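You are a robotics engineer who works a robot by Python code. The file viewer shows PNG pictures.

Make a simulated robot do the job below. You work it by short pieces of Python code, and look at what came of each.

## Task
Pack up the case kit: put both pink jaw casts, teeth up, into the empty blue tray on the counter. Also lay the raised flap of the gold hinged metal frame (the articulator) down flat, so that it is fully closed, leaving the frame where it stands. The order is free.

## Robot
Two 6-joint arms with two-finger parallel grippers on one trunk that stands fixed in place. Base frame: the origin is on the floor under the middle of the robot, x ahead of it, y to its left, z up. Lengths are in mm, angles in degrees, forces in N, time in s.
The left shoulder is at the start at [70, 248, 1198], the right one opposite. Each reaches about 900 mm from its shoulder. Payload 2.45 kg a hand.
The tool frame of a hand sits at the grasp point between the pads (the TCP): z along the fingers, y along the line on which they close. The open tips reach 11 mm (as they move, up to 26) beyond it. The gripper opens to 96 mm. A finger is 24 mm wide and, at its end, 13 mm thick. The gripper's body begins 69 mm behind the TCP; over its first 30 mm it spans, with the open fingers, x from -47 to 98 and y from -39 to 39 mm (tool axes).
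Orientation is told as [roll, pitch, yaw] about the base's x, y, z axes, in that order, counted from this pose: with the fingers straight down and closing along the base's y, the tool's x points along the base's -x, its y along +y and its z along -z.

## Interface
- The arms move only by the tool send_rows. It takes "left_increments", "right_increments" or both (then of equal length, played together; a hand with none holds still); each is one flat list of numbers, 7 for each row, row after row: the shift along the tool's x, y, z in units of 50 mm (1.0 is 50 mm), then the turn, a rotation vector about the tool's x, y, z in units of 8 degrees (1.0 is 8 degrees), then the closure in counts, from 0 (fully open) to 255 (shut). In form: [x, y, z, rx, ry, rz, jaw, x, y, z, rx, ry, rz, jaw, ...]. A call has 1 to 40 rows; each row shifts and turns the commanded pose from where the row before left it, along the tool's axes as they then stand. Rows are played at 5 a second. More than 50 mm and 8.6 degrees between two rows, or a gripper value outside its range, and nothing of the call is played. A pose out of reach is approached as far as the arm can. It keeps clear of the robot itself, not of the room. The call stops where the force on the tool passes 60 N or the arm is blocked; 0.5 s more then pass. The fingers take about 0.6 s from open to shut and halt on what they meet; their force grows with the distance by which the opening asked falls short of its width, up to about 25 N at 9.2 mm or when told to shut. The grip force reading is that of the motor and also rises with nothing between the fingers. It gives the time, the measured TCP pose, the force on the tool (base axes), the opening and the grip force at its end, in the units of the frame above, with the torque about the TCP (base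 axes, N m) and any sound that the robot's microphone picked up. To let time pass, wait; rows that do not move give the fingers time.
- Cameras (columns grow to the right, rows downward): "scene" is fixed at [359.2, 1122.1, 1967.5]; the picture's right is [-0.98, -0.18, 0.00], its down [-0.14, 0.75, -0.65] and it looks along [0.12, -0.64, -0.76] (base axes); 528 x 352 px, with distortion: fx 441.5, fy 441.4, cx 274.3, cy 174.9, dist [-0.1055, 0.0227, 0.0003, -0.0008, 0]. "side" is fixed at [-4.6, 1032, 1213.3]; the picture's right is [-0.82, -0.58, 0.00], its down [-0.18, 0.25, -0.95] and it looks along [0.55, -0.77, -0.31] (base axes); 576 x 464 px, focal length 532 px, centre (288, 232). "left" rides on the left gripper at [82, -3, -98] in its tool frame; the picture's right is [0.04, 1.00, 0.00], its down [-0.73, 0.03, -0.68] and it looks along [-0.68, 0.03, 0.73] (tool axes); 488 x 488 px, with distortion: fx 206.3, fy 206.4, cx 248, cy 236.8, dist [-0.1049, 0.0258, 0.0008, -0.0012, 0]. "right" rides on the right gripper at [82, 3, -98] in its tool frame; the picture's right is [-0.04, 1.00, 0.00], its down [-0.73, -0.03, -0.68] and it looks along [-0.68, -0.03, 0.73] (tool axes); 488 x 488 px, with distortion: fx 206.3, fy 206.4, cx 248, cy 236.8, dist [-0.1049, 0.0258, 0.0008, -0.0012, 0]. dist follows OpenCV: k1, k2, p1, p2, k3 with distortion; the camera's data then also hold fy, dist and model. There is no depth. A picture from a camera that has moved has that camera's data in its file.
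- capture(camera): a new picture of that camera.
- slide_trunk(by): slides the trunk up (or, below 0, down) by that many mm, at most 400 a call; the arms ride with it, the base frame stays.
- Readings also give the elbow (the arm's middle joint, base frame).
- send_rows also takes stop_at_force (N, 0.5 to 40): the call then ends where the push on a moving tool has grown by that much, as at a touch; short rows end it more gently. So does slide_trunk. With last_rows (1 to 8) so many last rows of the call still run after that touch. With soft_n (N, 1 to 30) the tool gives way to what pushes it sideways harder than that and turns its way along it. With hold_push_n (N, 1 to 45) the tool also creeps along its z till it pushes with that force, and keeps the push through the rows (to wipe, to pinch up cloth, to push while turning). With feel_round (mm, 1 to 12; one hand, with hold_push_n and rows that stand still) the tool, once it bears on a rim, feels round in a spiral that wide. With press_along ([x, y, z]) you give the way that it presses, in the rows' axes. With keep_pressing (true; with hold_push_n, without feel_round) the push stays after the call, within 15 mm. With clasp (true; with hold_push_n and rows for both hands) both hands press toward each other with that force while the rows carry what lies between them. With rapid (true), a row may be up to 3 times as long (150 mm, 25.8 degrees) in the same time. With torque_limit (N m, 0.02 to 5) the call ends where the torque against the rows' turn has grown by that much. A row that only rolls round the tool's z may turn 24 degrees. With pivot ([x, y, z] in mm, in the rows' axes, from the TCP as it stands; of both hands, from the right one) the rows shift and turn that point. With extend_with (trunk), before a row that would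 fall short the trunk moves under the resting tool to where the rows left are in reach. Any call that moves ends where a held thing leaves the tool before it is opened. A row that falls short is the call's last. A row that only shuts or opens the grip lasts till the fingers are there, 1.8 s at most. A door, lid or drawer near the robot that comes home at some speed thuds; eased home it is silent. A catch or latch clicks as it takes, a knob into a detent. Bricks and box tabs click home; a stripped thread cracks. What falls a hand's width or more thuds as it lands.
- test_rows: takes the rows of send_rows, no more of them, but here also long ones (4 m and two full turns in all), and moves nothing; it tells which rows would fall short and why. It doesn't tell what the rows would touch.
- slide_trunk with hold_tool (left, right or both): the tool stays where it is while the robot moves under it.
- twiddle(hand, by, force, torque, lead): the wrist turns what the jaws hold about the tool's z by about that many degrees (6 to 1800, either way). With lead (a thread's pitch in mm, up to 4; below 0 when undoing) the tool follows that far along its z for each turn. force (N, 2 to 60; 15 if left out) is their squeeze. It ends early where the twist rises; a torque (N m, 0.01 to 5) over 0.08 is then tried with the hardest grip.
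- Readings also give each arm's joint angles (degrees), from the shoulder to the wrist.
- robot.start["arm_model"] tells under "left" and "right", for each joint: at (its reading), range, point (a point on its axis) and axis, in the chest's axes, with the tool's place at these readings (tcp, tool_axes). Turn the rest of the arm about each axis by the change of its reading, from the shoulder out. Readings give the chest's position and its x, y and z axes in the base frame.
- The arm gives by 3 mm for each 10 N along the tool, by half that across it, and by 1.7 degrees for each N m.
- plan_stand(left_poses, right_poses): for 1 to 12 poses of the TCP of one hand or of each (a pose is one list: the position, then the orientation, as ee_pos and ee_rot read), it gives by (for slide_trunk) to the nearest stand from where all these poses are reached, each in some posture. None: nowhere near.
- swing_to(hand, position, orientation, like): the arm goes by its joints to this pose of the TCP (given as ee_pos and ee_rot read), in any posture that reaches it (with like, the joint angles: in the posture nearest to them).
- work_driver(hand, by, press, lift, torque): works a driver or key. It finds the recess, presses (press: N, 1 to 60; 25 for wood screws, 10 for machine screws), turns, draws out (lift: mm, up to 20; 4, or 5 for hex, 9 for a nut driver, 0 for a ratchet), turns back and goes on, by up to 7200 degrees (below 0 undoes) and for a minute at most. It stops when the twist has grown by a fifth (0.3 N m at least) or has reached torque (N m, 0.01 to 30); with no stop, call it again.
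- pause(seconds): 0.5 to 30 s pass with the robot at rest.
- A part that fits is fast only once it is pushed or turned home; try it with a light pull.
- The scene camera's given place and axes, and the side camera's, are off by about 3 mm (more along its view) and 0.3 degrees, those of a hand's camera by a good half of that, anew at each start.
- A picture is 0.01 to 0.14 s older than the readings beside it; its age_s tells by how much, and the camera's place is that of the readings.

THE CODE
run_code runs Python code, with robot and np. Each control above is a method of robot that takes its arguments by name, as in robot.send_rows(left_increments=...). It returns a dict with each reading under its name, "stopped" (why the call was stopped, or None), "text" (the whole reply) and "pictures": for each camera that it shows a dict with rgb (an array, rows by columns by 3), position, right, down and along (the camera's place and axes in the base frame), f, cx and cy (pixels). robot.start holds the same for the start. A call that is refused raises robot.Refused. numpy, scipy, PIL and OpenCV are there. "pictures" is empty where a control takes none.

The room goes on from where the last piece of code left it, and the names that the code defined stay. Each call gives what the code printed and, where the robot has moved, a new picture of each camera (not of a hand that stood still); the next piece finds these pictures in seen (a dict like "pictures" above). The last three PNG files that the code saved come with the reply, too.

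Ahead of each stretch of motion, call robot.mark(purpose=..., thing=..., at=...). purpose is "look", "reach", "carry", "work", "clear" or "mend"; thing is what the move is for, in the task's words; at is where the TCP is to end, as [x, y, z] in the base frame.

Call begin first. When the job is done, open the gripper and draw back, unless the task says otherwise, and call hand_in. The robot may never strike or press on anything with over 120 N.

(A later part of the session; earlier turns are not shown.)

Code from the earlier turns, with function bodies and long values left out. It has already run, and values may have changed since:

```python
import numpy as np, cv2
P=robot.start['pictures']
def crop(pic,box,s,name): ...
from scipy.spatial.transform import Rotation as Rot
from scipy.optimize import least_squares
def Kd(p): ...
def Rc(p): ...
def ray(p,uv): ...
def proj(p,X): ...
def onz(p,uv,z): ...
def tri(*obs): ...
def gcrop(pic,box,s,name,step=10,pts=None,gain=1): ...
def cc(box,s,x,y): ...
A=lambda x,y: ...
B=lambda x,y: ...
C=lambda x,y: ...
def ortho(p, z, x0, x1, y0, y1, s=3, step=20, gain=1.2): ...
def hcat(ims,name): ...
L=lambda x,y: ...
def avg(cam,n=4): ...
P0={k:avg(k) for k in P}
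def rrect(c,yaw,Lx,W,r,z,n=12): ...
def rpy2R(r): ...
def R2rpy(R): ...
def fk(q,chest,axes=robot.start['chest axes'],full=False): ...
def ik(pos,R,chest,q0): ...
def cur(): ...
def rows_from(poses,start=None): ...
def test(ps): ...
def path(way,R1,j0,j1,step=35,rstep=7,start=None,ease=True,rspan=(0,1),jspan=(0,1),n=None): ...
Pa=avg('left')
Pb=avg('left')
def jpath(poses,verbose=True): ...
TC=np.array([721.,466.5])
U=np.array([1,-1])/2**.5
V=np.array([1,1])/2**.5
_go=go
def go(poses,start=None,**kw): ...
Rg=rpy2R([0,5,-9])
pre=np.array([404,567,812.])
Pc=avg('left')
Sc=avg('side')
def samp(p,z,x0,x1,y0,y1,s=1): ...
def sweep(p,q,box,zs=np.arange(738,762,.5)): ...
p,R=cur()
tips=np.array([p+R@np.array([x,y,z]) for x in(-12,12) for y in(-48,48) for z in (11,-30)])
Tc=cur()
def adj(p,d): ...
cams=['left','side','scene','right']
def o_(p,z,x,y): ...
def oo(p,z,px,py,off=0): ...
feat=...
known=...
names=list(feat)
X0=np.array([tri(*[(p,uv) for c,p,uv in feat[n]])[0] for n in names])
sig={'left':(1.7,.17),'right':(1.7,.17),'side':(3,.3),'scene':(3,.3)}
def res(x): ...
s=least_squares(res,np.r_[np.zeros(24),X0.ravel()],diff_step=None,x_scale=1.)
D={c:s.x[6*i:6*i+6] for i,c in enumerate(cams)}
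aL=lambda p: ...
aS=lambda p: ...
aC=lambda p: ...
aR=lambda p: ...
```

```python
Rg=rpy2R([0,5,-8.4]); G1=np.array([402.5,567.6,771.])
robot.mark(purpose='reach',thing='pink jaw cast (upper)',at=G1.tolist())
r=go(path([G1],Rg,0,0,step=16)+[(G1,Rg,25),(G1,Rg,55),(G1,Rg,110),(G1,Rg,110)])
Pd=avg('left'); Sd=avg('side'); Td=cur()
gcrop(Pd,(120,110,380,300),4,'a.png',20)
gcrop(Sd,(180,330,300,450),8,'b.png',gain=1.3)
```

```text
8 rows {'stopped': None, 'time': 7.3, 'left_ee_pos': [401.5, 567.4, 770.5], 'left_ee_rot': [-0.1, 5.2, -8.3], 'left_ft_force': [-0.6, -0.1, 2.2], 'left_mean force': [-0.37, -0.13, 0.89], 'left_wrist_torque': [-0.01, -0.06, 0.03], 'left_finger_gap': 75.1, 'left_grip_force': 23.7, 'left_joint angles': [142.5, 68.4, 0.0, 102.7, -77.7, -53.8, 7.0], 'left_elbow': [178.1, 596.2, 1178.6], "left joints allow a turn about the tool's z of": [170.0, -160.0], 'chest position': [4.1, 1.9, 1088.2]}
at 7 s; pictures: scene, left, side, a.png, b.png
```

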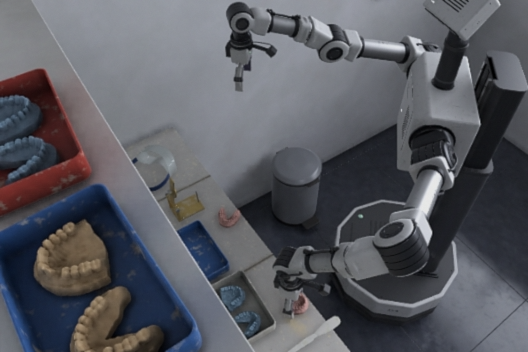

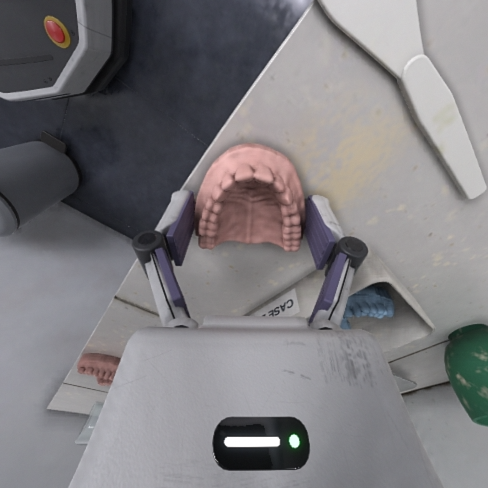

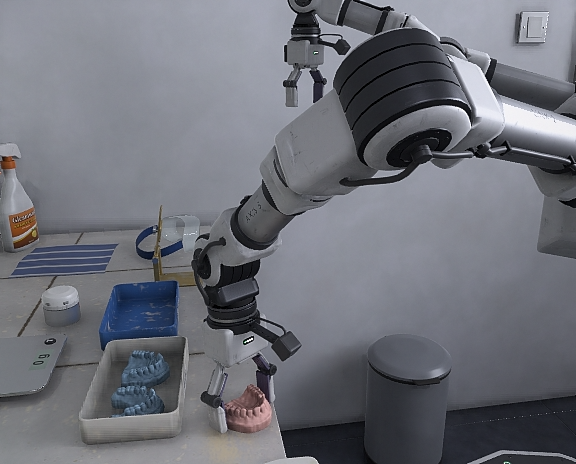

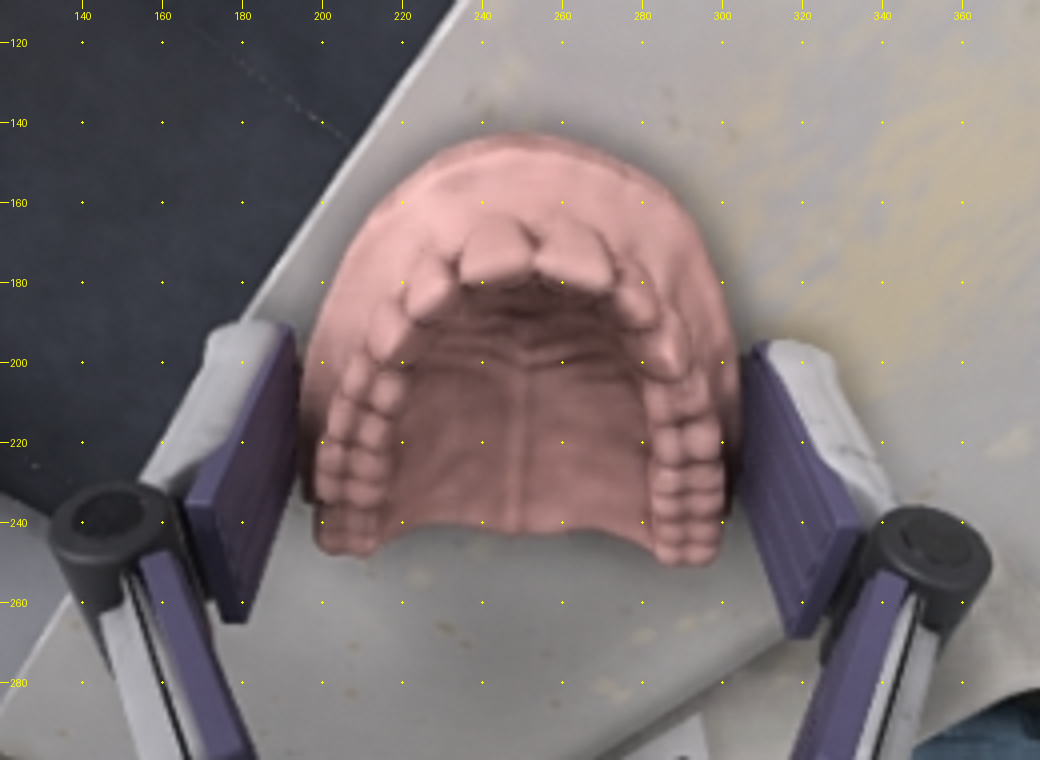

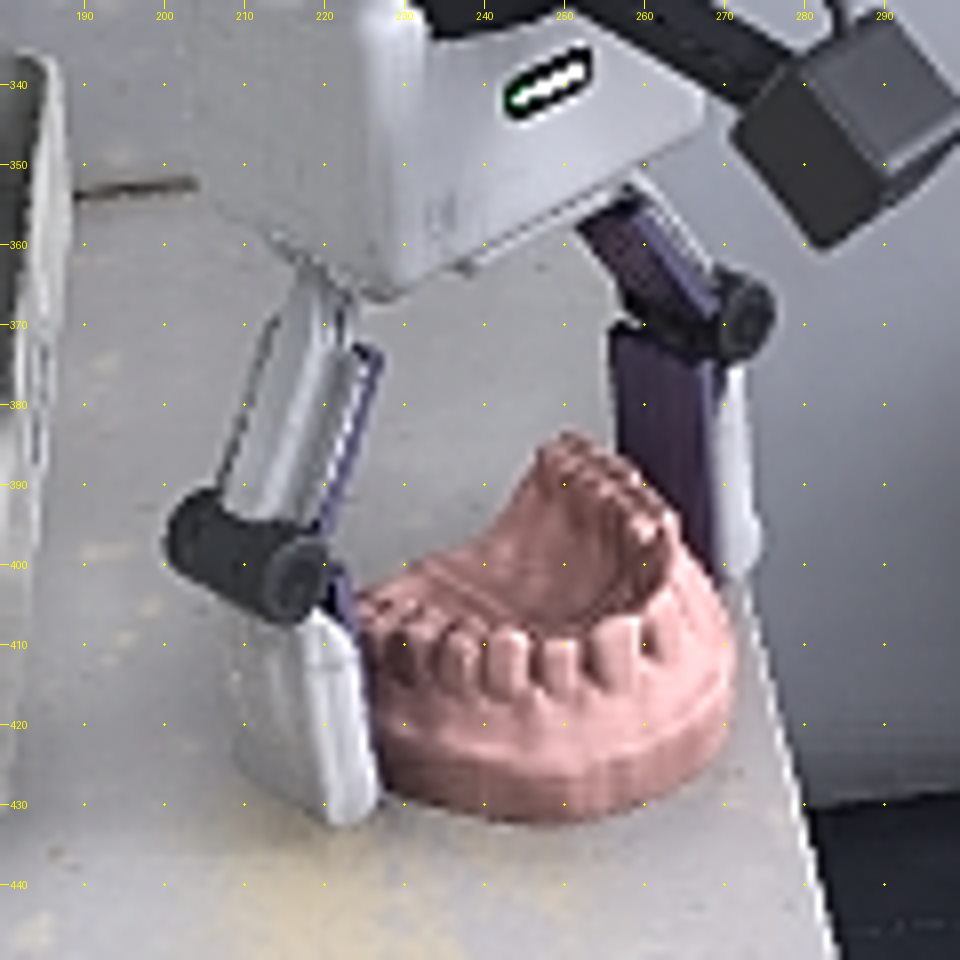

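```python
Rp=rpy2R([0,5.2,-45]); S1=np.r_[TC-38*U,773.5]
robot.mark(purpose='carry',thing='pink jaw cast (upper)',at=S1.tolist())
pp=path([[403,567,800],[430,560,842],[540,532,856],[660,502,848],np.r_[S1[:2],824]],Rp,110,110,step=32,rspan=(.1,.95))
r=go(pp+[pp[-1]])
Pe=avg('left'); Se=avg('side'); Te=cur()
T=rrect(TC,-45,196,120,9,786)
gcrop(aL(Pe),(80,60,420,330),3,'a.png',20,pts=T,gain=1.3)
gcrop(aS(Se),(85,230,205,360),8,'b.png',pts=T,gain=1.4)
```

```text
17 rows {'stopped': None, 'time': 11.2, 'left_ee_pos': [694.4, 493.7, 823.5], 'left_ee_rot': [-0.1, 5.2, -45.1], 'left_ft_force': [0.4, 0.5, -1.3], 'left_wrist_torque': [-0.04, 0.0, -0.01], 'left_finger_gap': 75.1, 'left_grip_force': 23.8, 'left_joint angles': [101.6, 20.7, 0.0, 34.2, -9.3, -68.9, -61.8], 'left_elbow': [421.3, 378.6, 1128.1], "left joints allow a turn about the tool's z of": [110.0, -230.0], 'chest position': [4.9, 2.0, 1087.5]}
at 11 s; pictures: scene, left, side, a.png, b.png
```

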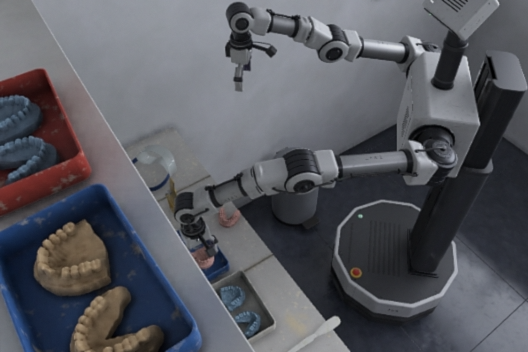

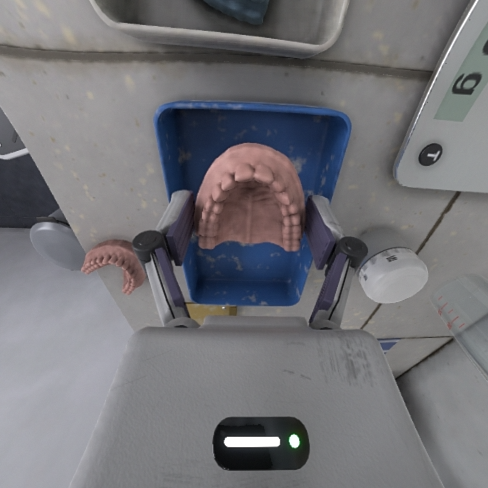

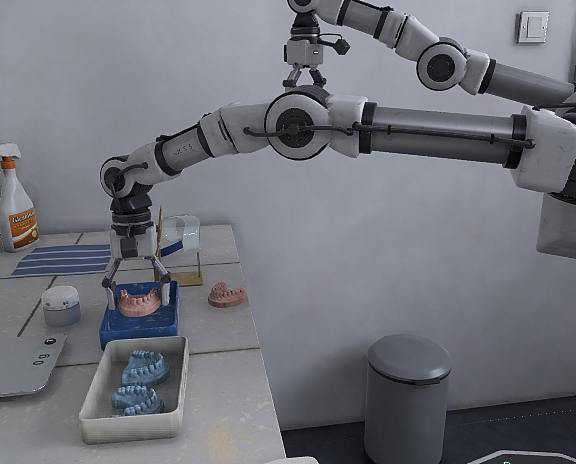

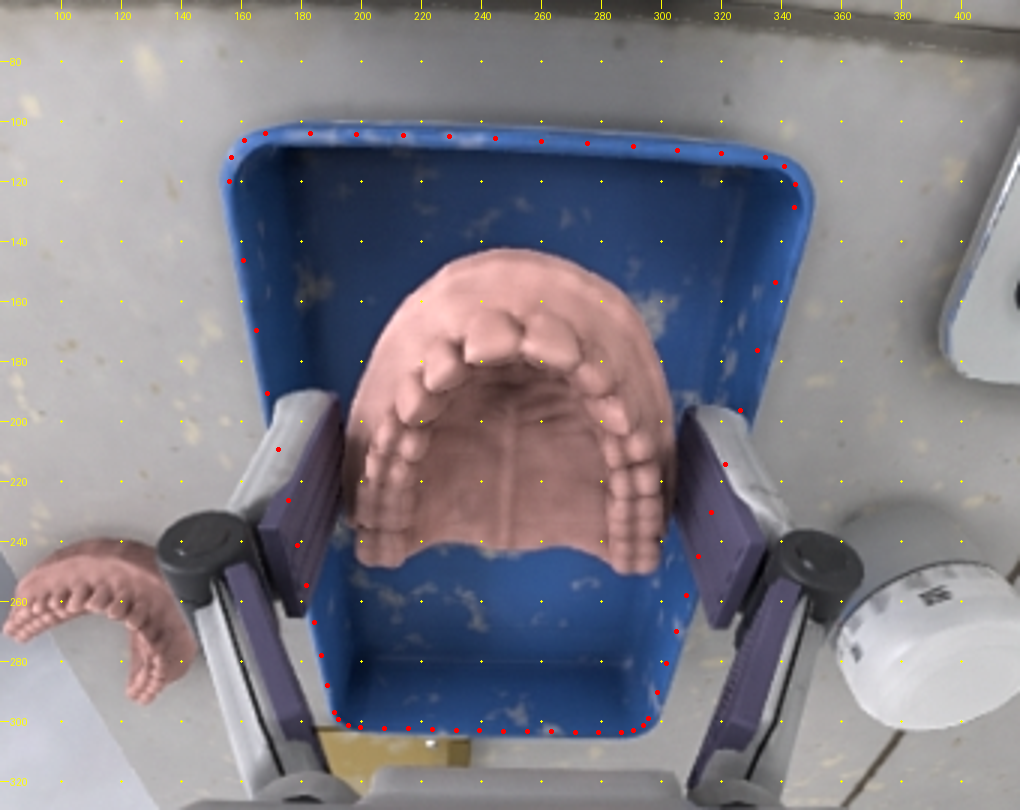

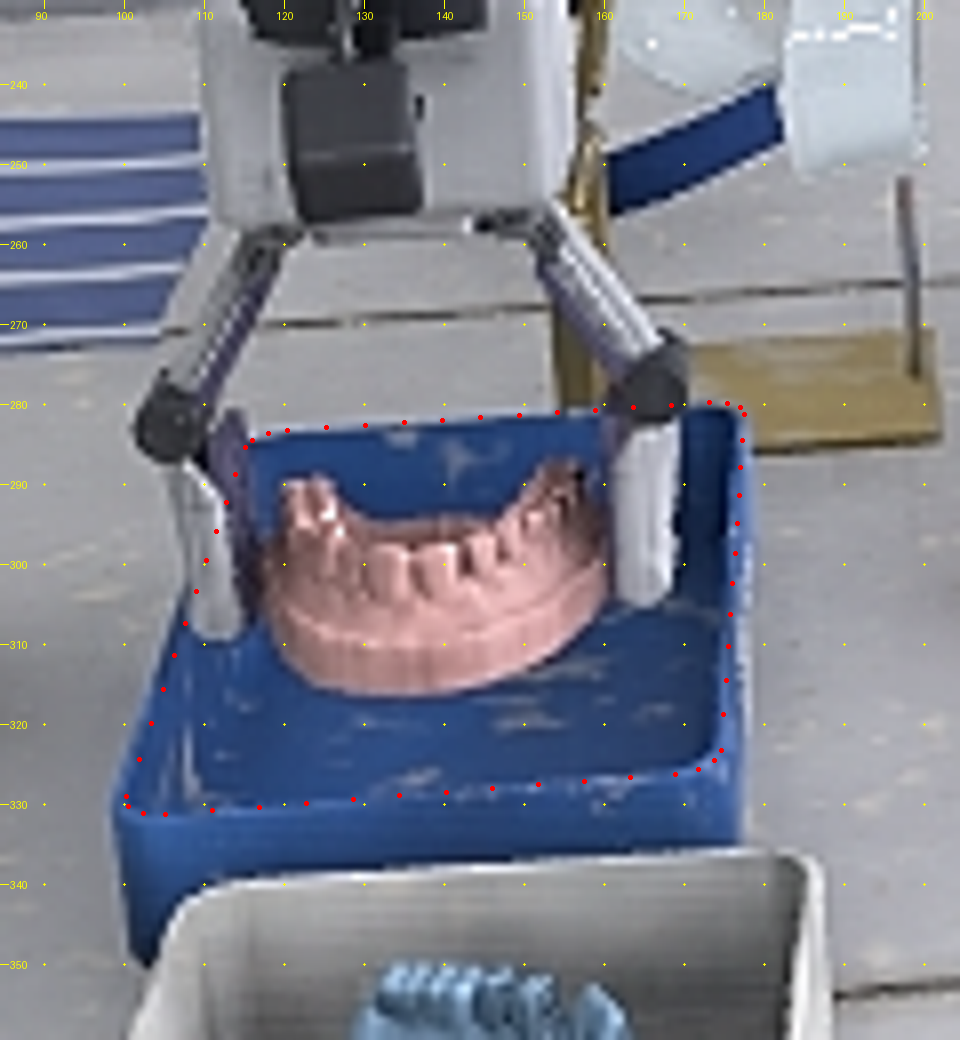

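```python
S1=np.r_[TC-38*U+.3*V,770.5]
robot.mark(purpose='carry',thing='pink jaw cast (upper)',at=[S1[0],S1[1],773])
zs=[814,802,791,782,778,776,774.5,773.2,772,771,770]
r=go([(np.r_[S1[:2],z],Rp,110) for z in zs],stop_at_force=3)
print(r['text'])
Pf=avg('left'); Sf=avg('side')
gcrop(aL(Pf),(80,60,420,330),3,'a.png',20,gain=1.3)
gcrop(aS(Sf),(85,250,205,360),8,'b.png',gain=1.4)
```

```text
11 rows {'stopped': "stopped in row 10 (left hand): the force on the tool changed by as much as was asked; the commanded pose now lies on the row's line, as far along as the tool got", 'time': 14.7, 'left_ee_pos': [695.8, 493.2, 773.3], 'left_ee_rot': [-0.1, 5.2, -45.1], 'left_ft_force': [0.4, 0.5, -1.2], 'left_wrist_torque': [-0.02, 0.0, -0.03], 'left_finger_gap': 75.1, 'left_grip_force': 23.3, 'left_joint angles': [93.9, 20.2, 0.0, 27.4, -6.4, -68.3, -62.7], 'left_elbow': [425.6, 377.2, 1080.0], "left joints allow a turn about the tool's z of": [110.0, -230.0], 'chest position': [4.8, 1.9, 1087.5]}
time: 14.7
left_ee_pos: [695.8, 493.2, 773.3]
left_ee_rot: [-0.1, 5.2, -45.1]
left_ft_force: [0.4, 0.5, -1.2]
left_wrist_torque: [-0.02, 0.0, -0.03]
left_finger_gap: 75.1
left_grip_force: 23.3
left_joint angles: [93.9, 20.2, 0.0, 27.4, -6.4, -68.3, -62.7]
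left_elbow: [425.6, 377.2, 1080.0]
right_ee_pos: [657.0, 28.5, 1126.2]
right_ee_rot: [-0.1, 0.2, 0.0]
right_ft_force: [0.2, -0.5, 0.8]
right_wrist_torque: [-0.03, -0.01, -0.03]
right_finger_gap: 96.0
right_grip_force: 0.0
right_joint angles: [114.4, -23.4, 0.0, 2.6, 10.0, -109.6, 24.9]
right_elbow: [396.6, -96.5, 1200.0]
left joints allow a turn about the tool's z of: [110.0, -230.0]
trunk travel left (down, up): [-573.0, 267.0]
chest position: [4.8, 1.9, 1087.5]
chest axes: [[1.0, 0.0, -0.0051], [0.0, 1.0, -0.0019], [0.0051, 0.0019, 1.0]]
stopped in row 10 (left hand): the force on the tool changed by as much as was asked; the commanded pose now lies on the row's line, as far along as the tool got
at 15 s; pictures: scene, left, side, a.png, b.png
```

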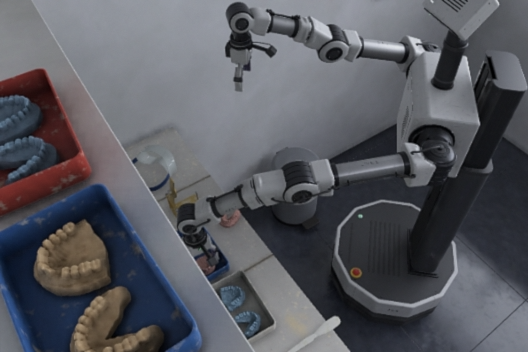

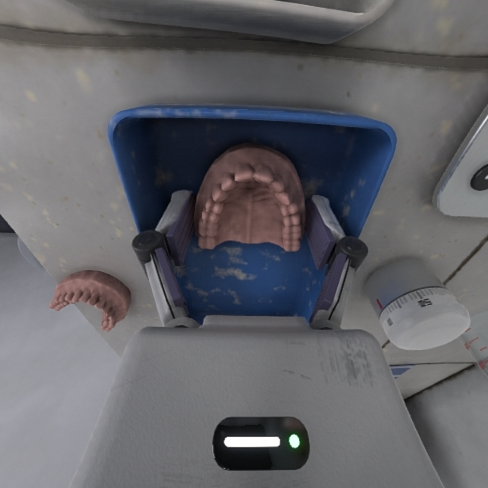

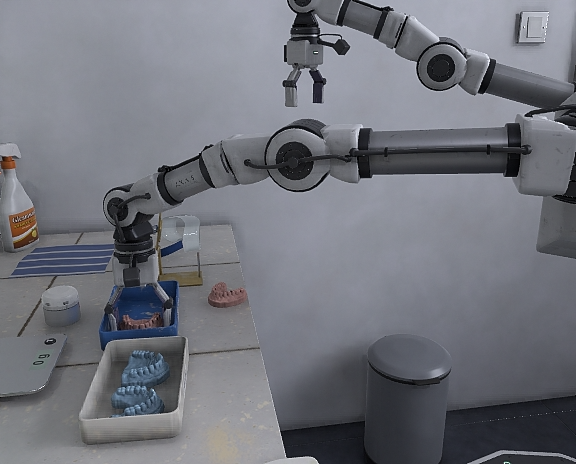

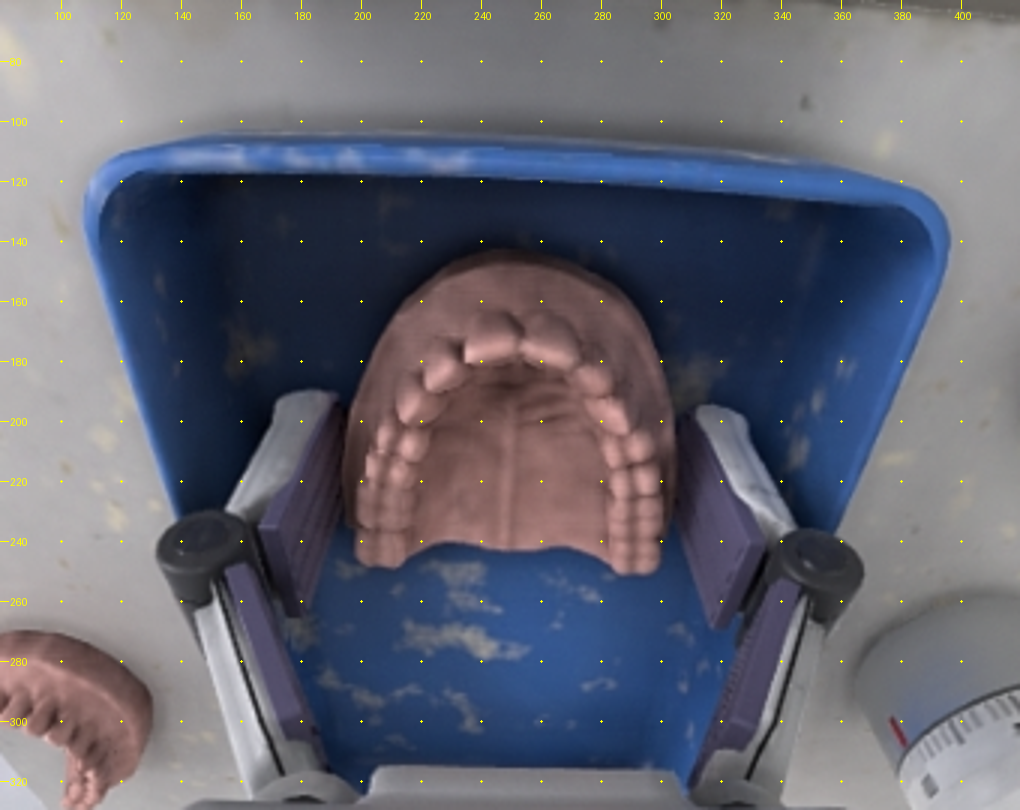

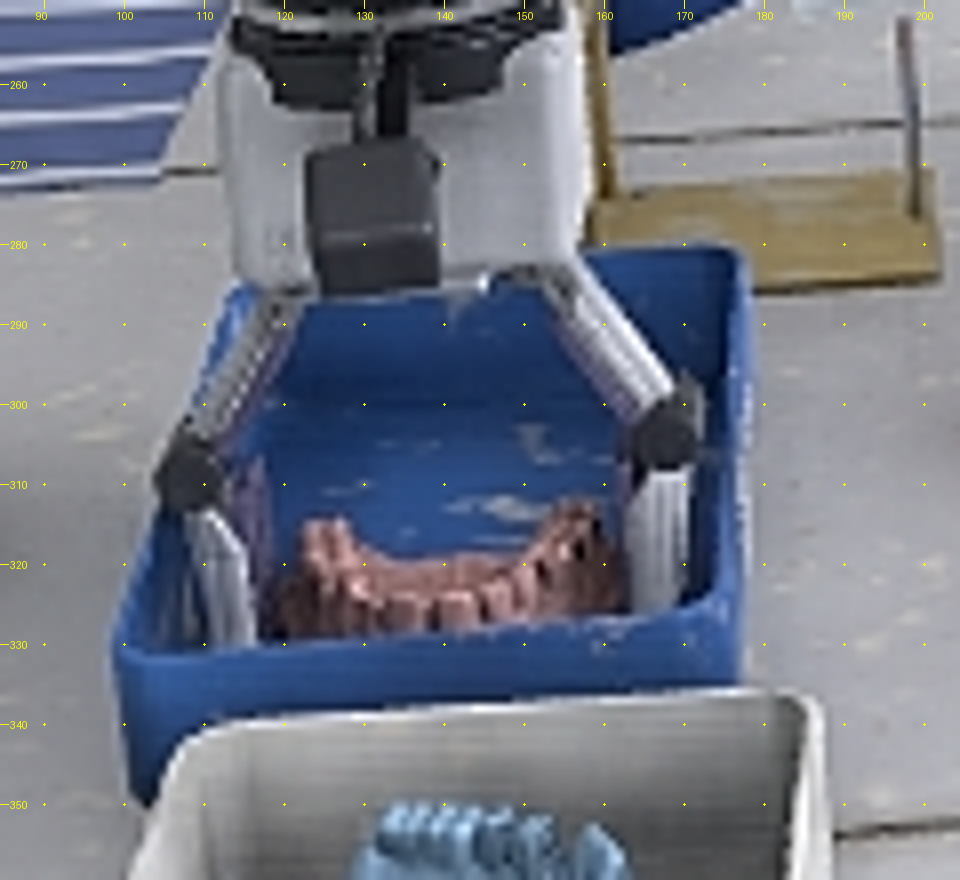

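```python
p,R=cur()
robot.mark(purpose='clear',thing='pink jaw cast (upper)',at=[p[0],p[1],830])
r=go([(p,R,45)])
hcat([ortho(q,750,615,725,250,360,5,10,1.4) for q in (aL(Pe),aS(P0['side']),aC(P0['scene']))],'a.png')
hcat([ortho(q,773,615,725,250,360,5,10,1.4) for q in (aL(Pe),aS(P0['side']),aR(avg('right')))],'b.png')
```

```text
1 rows {'stopped': None, 'time': 16.0, 'left_ee_pos': [693.1, 493.6, 773.6], 'left_ee_rot': [-0.2, 5.2, -45.1], 'left_ft_force': [0.3, 0.1, 0.7], 'left_mean force': [0.01, -0.09, -0.04], 'left_wrist_torque': [-0.04, 0.0, -0.02], 'left_finger_gap': 79.2, 'left_grip_force': 0.0, 'left_joint angles': [94.9, 20.3, 0.0, 29.5, -6.8, -67.2, -62.6], 'left_elbow': [422.9, 378.4, 1088.2], "left joints allow a turn about the tool's z of": [110.0, -230.0], 'chest position': [4.7, 1.8, 1087.5]}
at 16 s; pictures: scene, left, side, a.png, b.png
```

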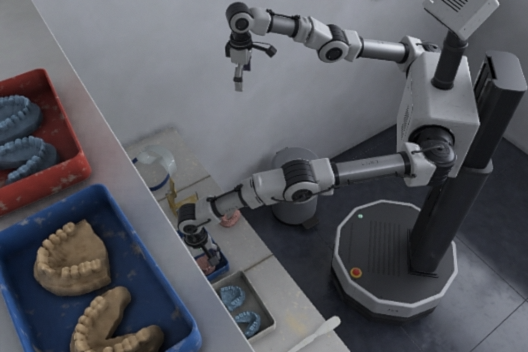

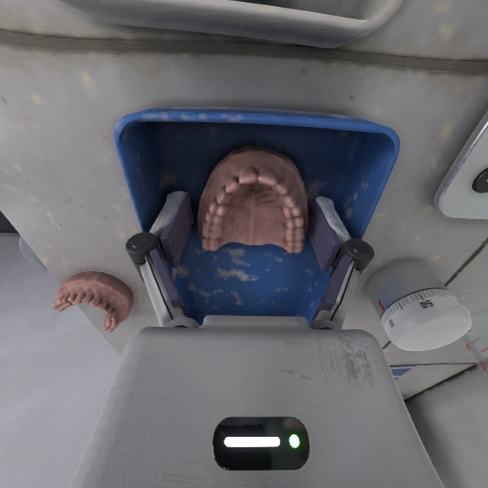

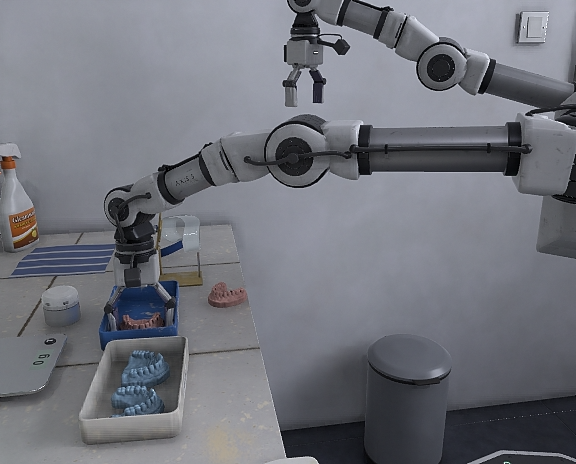

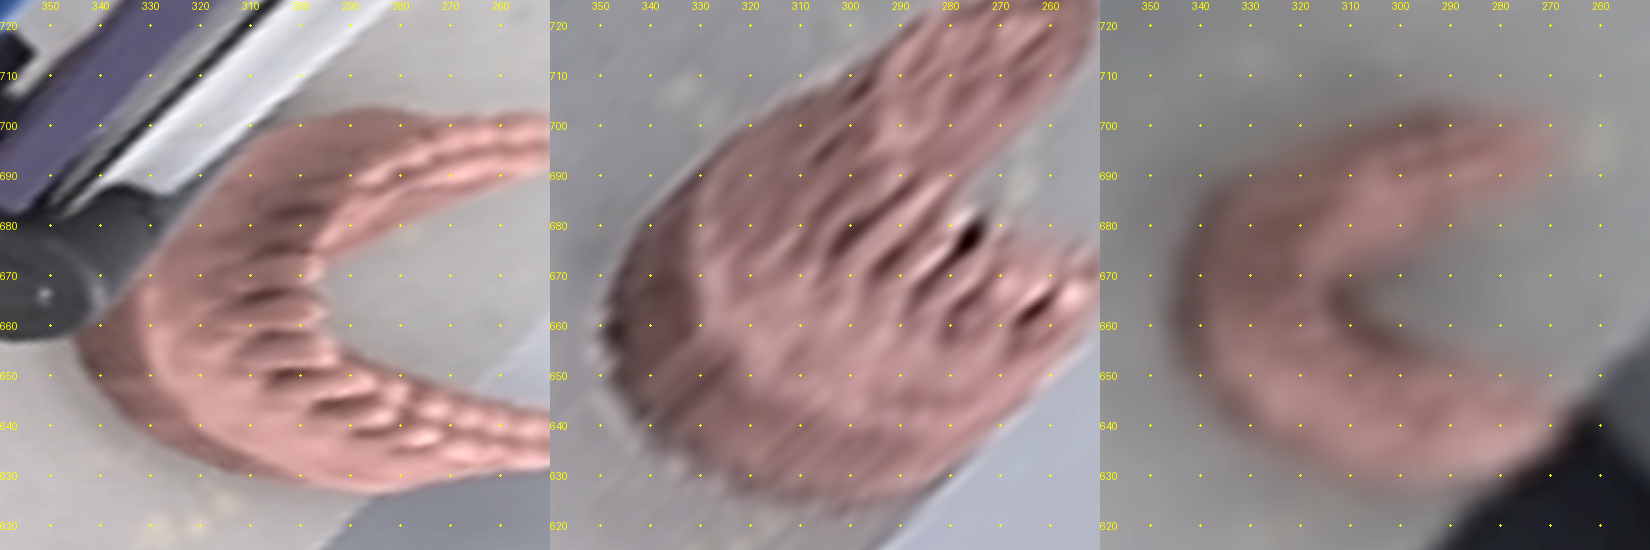

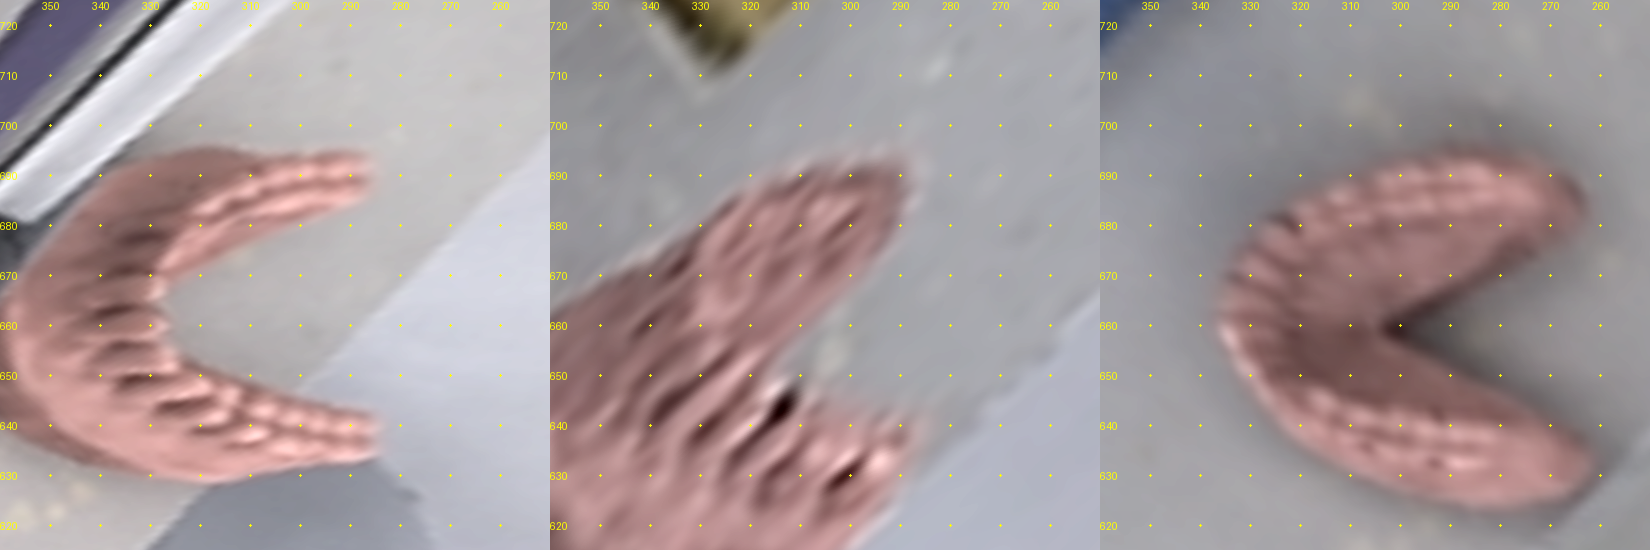

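```python
p,R=cur()
Rg2=rpy2R([0,-14,-89]); G2=np.array([663.5,306,771.]); pre2=G2-45*Rg2[:,2]
robot.mark(purpose='reach',thing='pink jaw cast (lower)',at=pre2.tolist())
b=p+np.r_[.8*V,0]
up=[(b+[0,0,6],R,45),(b+[0,0,20],R,45),(b+[0,0,40],R,45)]
pp=up+path([[691,482,840],[678,410,852],[666,335,842],pre2],Rg2,45,0,step=30,start=(up[-1][0],R),ease=False,rspan=(.08,.95),jspan=(.15,.7))
jpath(pp)
r=go(pp+[pp[-1]])
Pg=avg('left'); Sg=avg('side')
hcat([ortho(aL(Pg),z,615,725,250,360,5,10,1.2) for z in (749,760,773)],'a.png')
```

```text
[694. 494. 780.] [ -0.   5. -45.] [ 95.  20.   0.  28.  -7. -69. -63.] 0.0
[694. 494. 794.] [ -0.   5. -45.] [ 97.  20.   0.  30.  -8. -69. -62.] 0.0
[694. 494. 814.] [ -0.   5. -45.] [100.  21.   0.  32.  -9. -70. -62.] 0.0
[691. 483. 839.] [ -1.   4. -47.] [105.  20.   0.  39. -10. -68. -63.] 0.0
[687. 463. 846.] [ -1.   2. -54.] [109.  20.   0.  46.  -8. -64. -69.] 0.0
[682. 435. 851.] [ -2.  -1. -60.] [113.  19.   0.  54.  -7. -60. -74.] 0.0
[677. 407. 852.] [ -2.  -4. -66.] [115.  18.   0.  59.  -4. -57. -80.] 0.0
[673. 379. 850.] [ -2.  -7. -72.] [117.  16.   0.  63.  -0. -54. -87.] 0.0
[669. 352. 846.] [ -1. -10. -79.] [118.  15.   0.  67.   4. -52. -94.] 0.0
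[665. 331. 839.] [ -1. -12. -85.] [ 117.   14.    0.   68.    8.  -51. -102.] 0.0
[663. 317. 815.] [  0. -14. -89.] [ 115.   13.    0.   68.   11.  -49. -108.] 0.0
12 rows {'stopped': None, 'time': 19.4, 'left_ee_pos': [664.1, 316.4, 813.9], 'left_ee_rot': [0.5, -14.2, -89.1], 'left_ft_force': [0.5, -0.4, 0.3], 'left_wrist_torque': [0.0, 0.0, 0.04], 'left_finger_gap': 96.1, 'left_grip_force': 0.1, 'left_joint angles': [115.1, 13.1, 0.0, 69.2, 11.5, -47.7, -108.7], 'left_elbow': [412.0, 333.5, 1213.4], "left joints allow a turn about the tool's z of": [60.0, -280.0], 'chest position': [4.8, 1.7, 1088.0]}
at 19 s; pictures: scene, left, side, a.png
```

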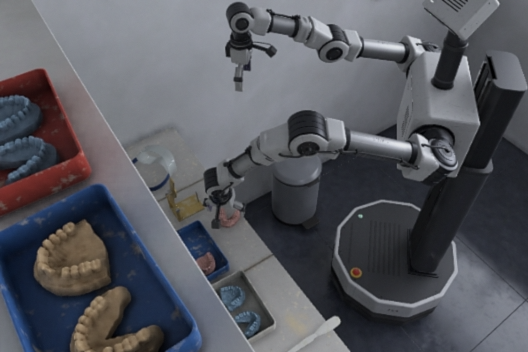

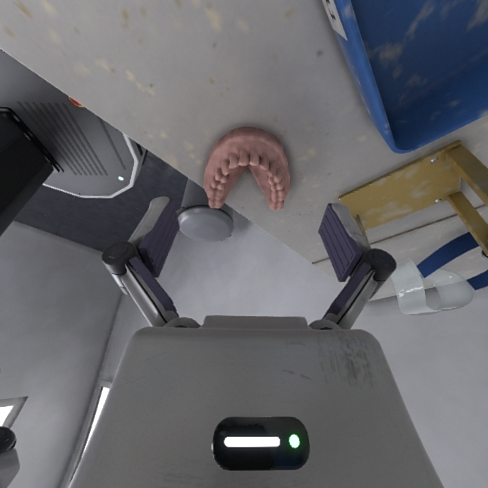

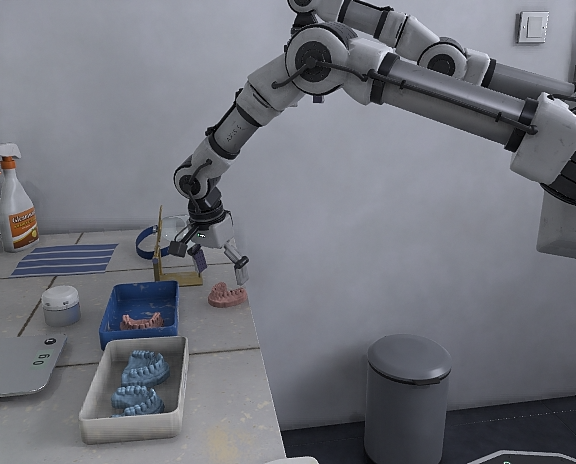

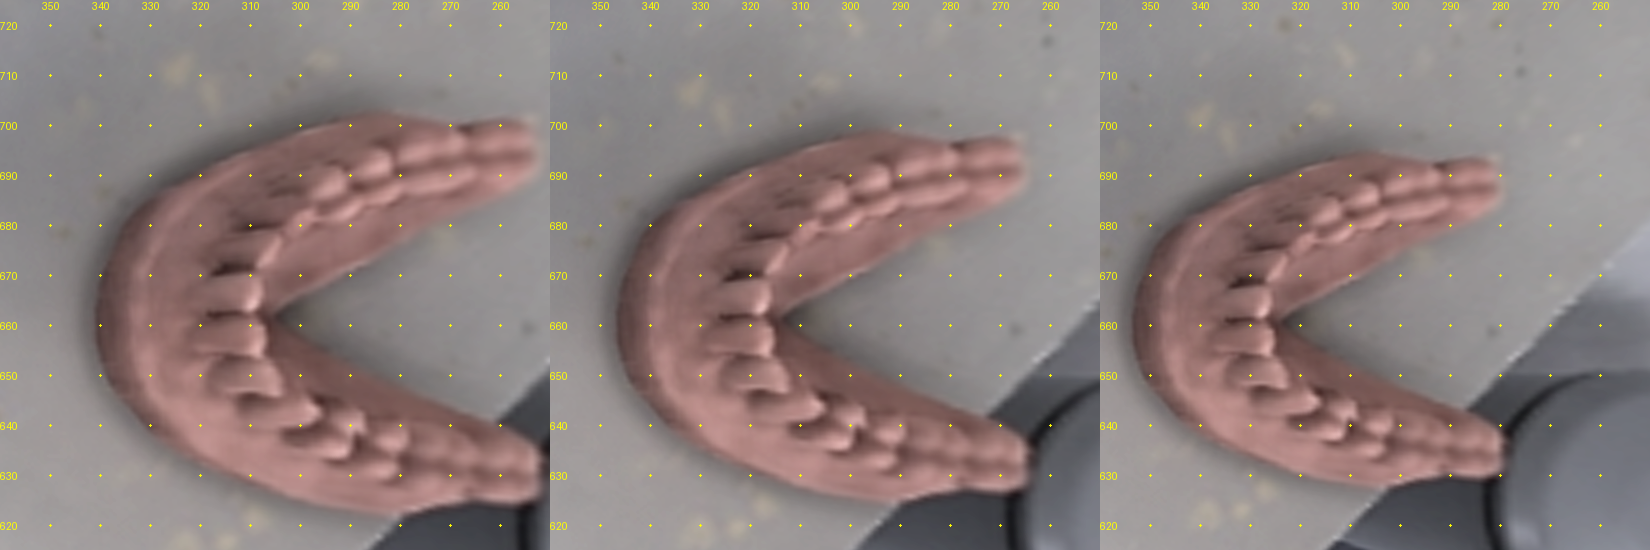

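```python
Rg2=rpy2R([0,-14,-89.7]); G2=np.array([662.2,302,771.3])
robot.mark(purpose='reach',thing='pink jaw cast (lower)',at=G2.tolist())
r=go(path([G2],Rg2,0,0,step=16)+[(G2,Rg2,28),(G2,Rg2,58),(G2,Rg2,115),(G2,Rg2,115)])
Ph=avg('left'); Sh=avg('side'); Th=cur()
gcrop(Ph,(120,110,380,300),4,'a.png',20,gain=1.3)
gcrop(Sh,(170,220,280,330),8,'b.png',gain=1.4)
```

```text
8 rows {'stopped': None, 'time': 22.2, 'left_ee_pos': [661.9, 302.6, 771.9], 'left_ee_rot': [0.0, -14.1, -89.4], 'left_ft_force': [-1.2, -1.0, 0.7], 'left_mean force': [-0.34, -0.31, 0.56], 'left_wrist_torque': [0.01, -0.02, -0.01], 'left_finger_gap': 74.1, 'left_grip_force': 23.8, 'left_joint angles': [110.2, 11.2, 0.0, 67.8, 14.0, -45.1, -110.2], 'left_elbow': [426.9, 321.9, 1187.4], "left joints allow a turn about the tool's z of": [60.0, -280.0], 'chest position': [4.6, 1.5, 1088.0]}
at 22 s; pictures: scene, left, side, a.png, b.png
```

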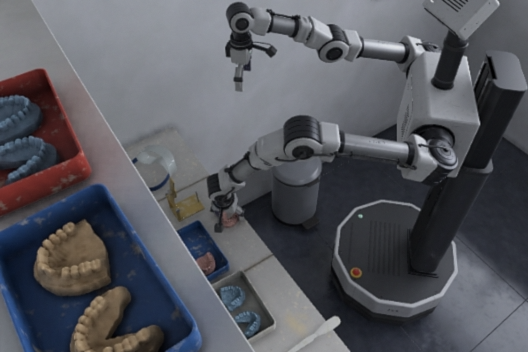

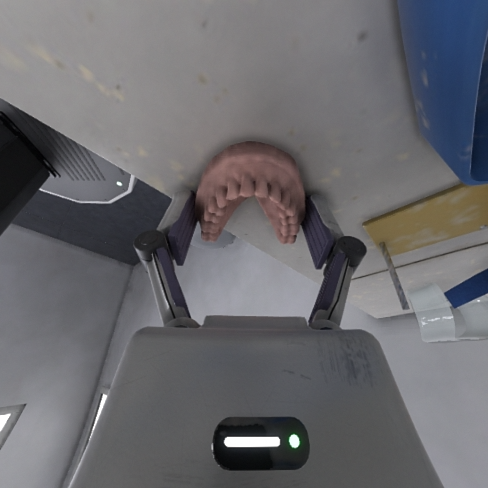

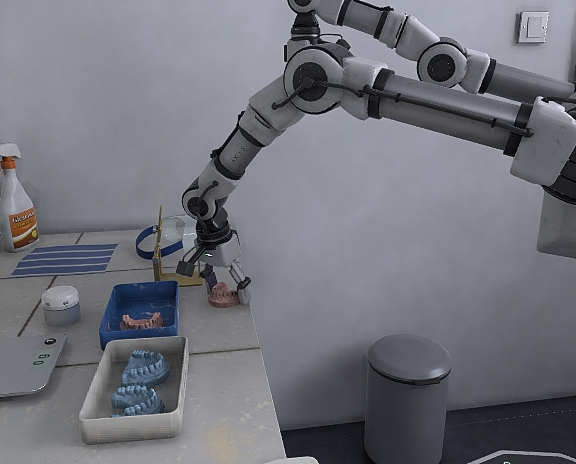

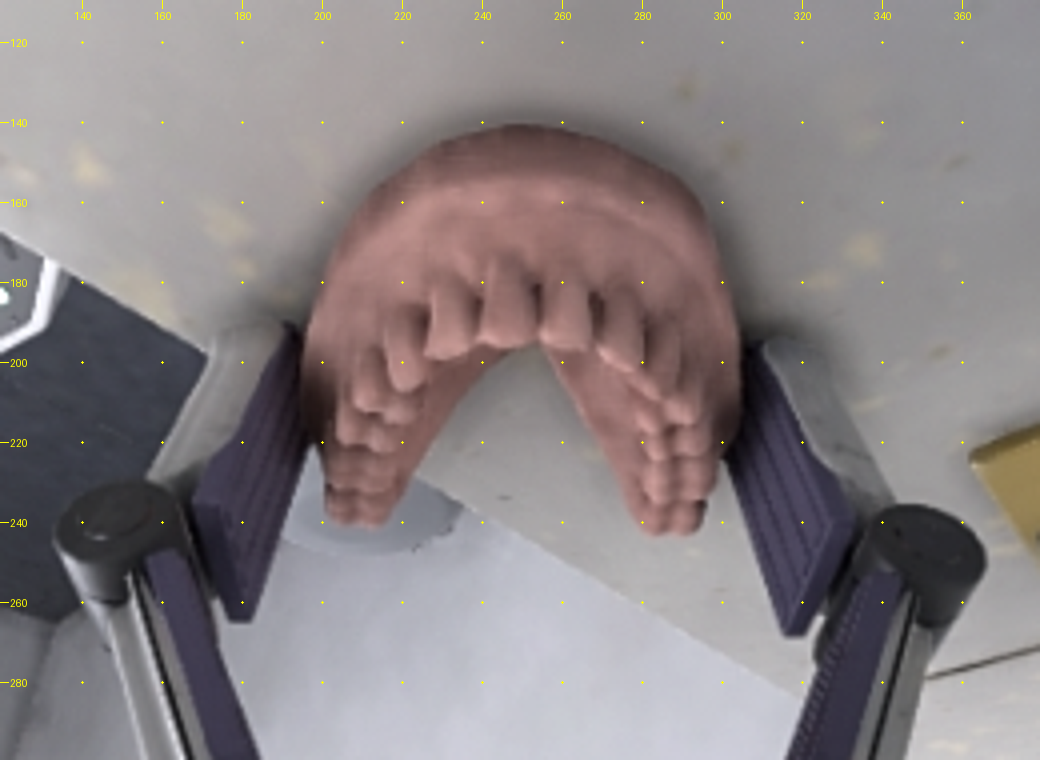

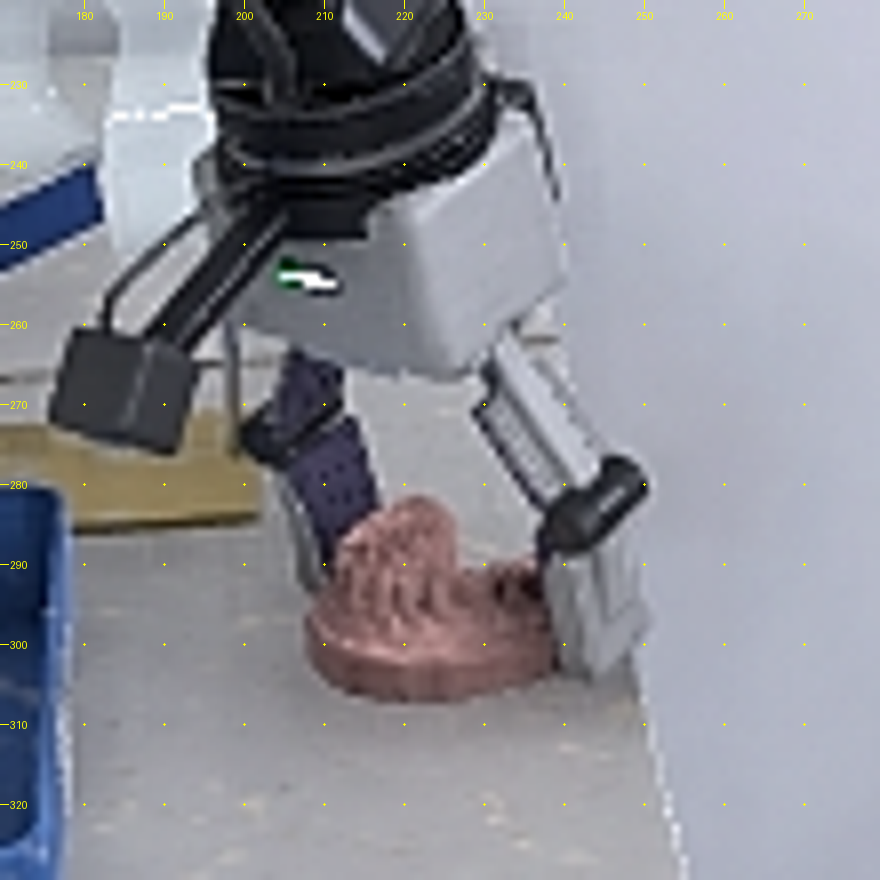

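```python
Rp2=rpy2R([0,-14.1,-45]); S2=np.r_[TC+40*U+.5*V,774.7]
robot.mark(purpose='carry',thing='pink jaw cast (lower)',at=S2.tolist())
pp=path([[662.5,304,800],[672,325,834],[712,390,843],np.r_[S2[:2],825]],Rp2,115,115,step=26,rspan=(.12,.95))
jpath(pp+[(S2,Rp2,0)])
r=go(pp+[pp[-1]])
Pi=avg('left'); Si=avg('side')
T=rrect(TC+.5*V,-45,192,117,9,786)
gcrop(aL(Pi),(80,0,420,330),3,'a.png',20,pts=T,gain=1.3)
gcrop(aS(Si),(85,210,205,340),8,'b.png',pts=T,gain=1.4)
```

```text
[662. 303. 784.] [  0. -14. -89.] [ 111.   11.    0.   68.   14.  -46. -110.] 0.0
[662. 304. 799.] [ -0. -14. -89.] [ 113.   12.    0.   69.   13.  -47. -108.] 0.0
[665. 311. 819.] [  0. -14. -84.] [ 116.   12.    0.   70.   12.  -47. -103.] 0.0
[672. 325. 834.] [  0. -14. -78.] [117.  14.   0.  69.  11. -48. -98.] 0.0
[682. 343. 839.] [  0. -14. -72.] [116.  15.   0.  66.  10. -49. -92.] 0.0
[695. 365. 842.] [  0. -14. -66.] [115.  17.   0.  61.   9. -51. -87.] 0.0
[709. 386. 843.] [  0. -14. -60.] [112.  18.   0.  56.   9. -53. -82.] 0.0
[722. 404. 841.] [  0. -14. -54.] [110.  19.   0.  50.   9. -55. -77.] 0.0
[733. 419. 836.] [  0. -14. -49.] [106.  19.   0.  44.   9. -57. -73.] 0.0
[743. 430. 830.] [  0. -14. -45.] [103.  20.   0.  37.  10. -59. -69.] 0.0
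[750. 439. 825.] [  0. -14. -45.] [ 99.  20.   0.  29.  11. -63. -69.] 0.0
[750. 439. 775.] [ -0. -14. -45.] [ 90.  19.   0.  21.  14. -64. -70.] 0.0
12 rows {'stopped': None, 'time': 25.2, 'left_ee_pos': [753.5, 437.2, 826.3], 'left_ee_rot': [0.2, -13.9, -45.4], 'left_ft_force': [0.0, -0.7, -1.3], 'left_wrist_torque': [0.01, 0.0, 0.0], 'left_finger_gap': 74.1, 'left_grip_force': 24.1, 'left_joint angles': [98.1, 19.5, 0.0, 27.5, 10.8, -64.2, -69.1], 'left_elbow': [423.4, 373.4, 1106.1], "left joints allow a turn about the tool's z of": [100.0, -240.0], 'chest position': [5.0, 2.1, 1088.0]}
at 25 s; pictures: scene, left, side, a.png, b.png
```

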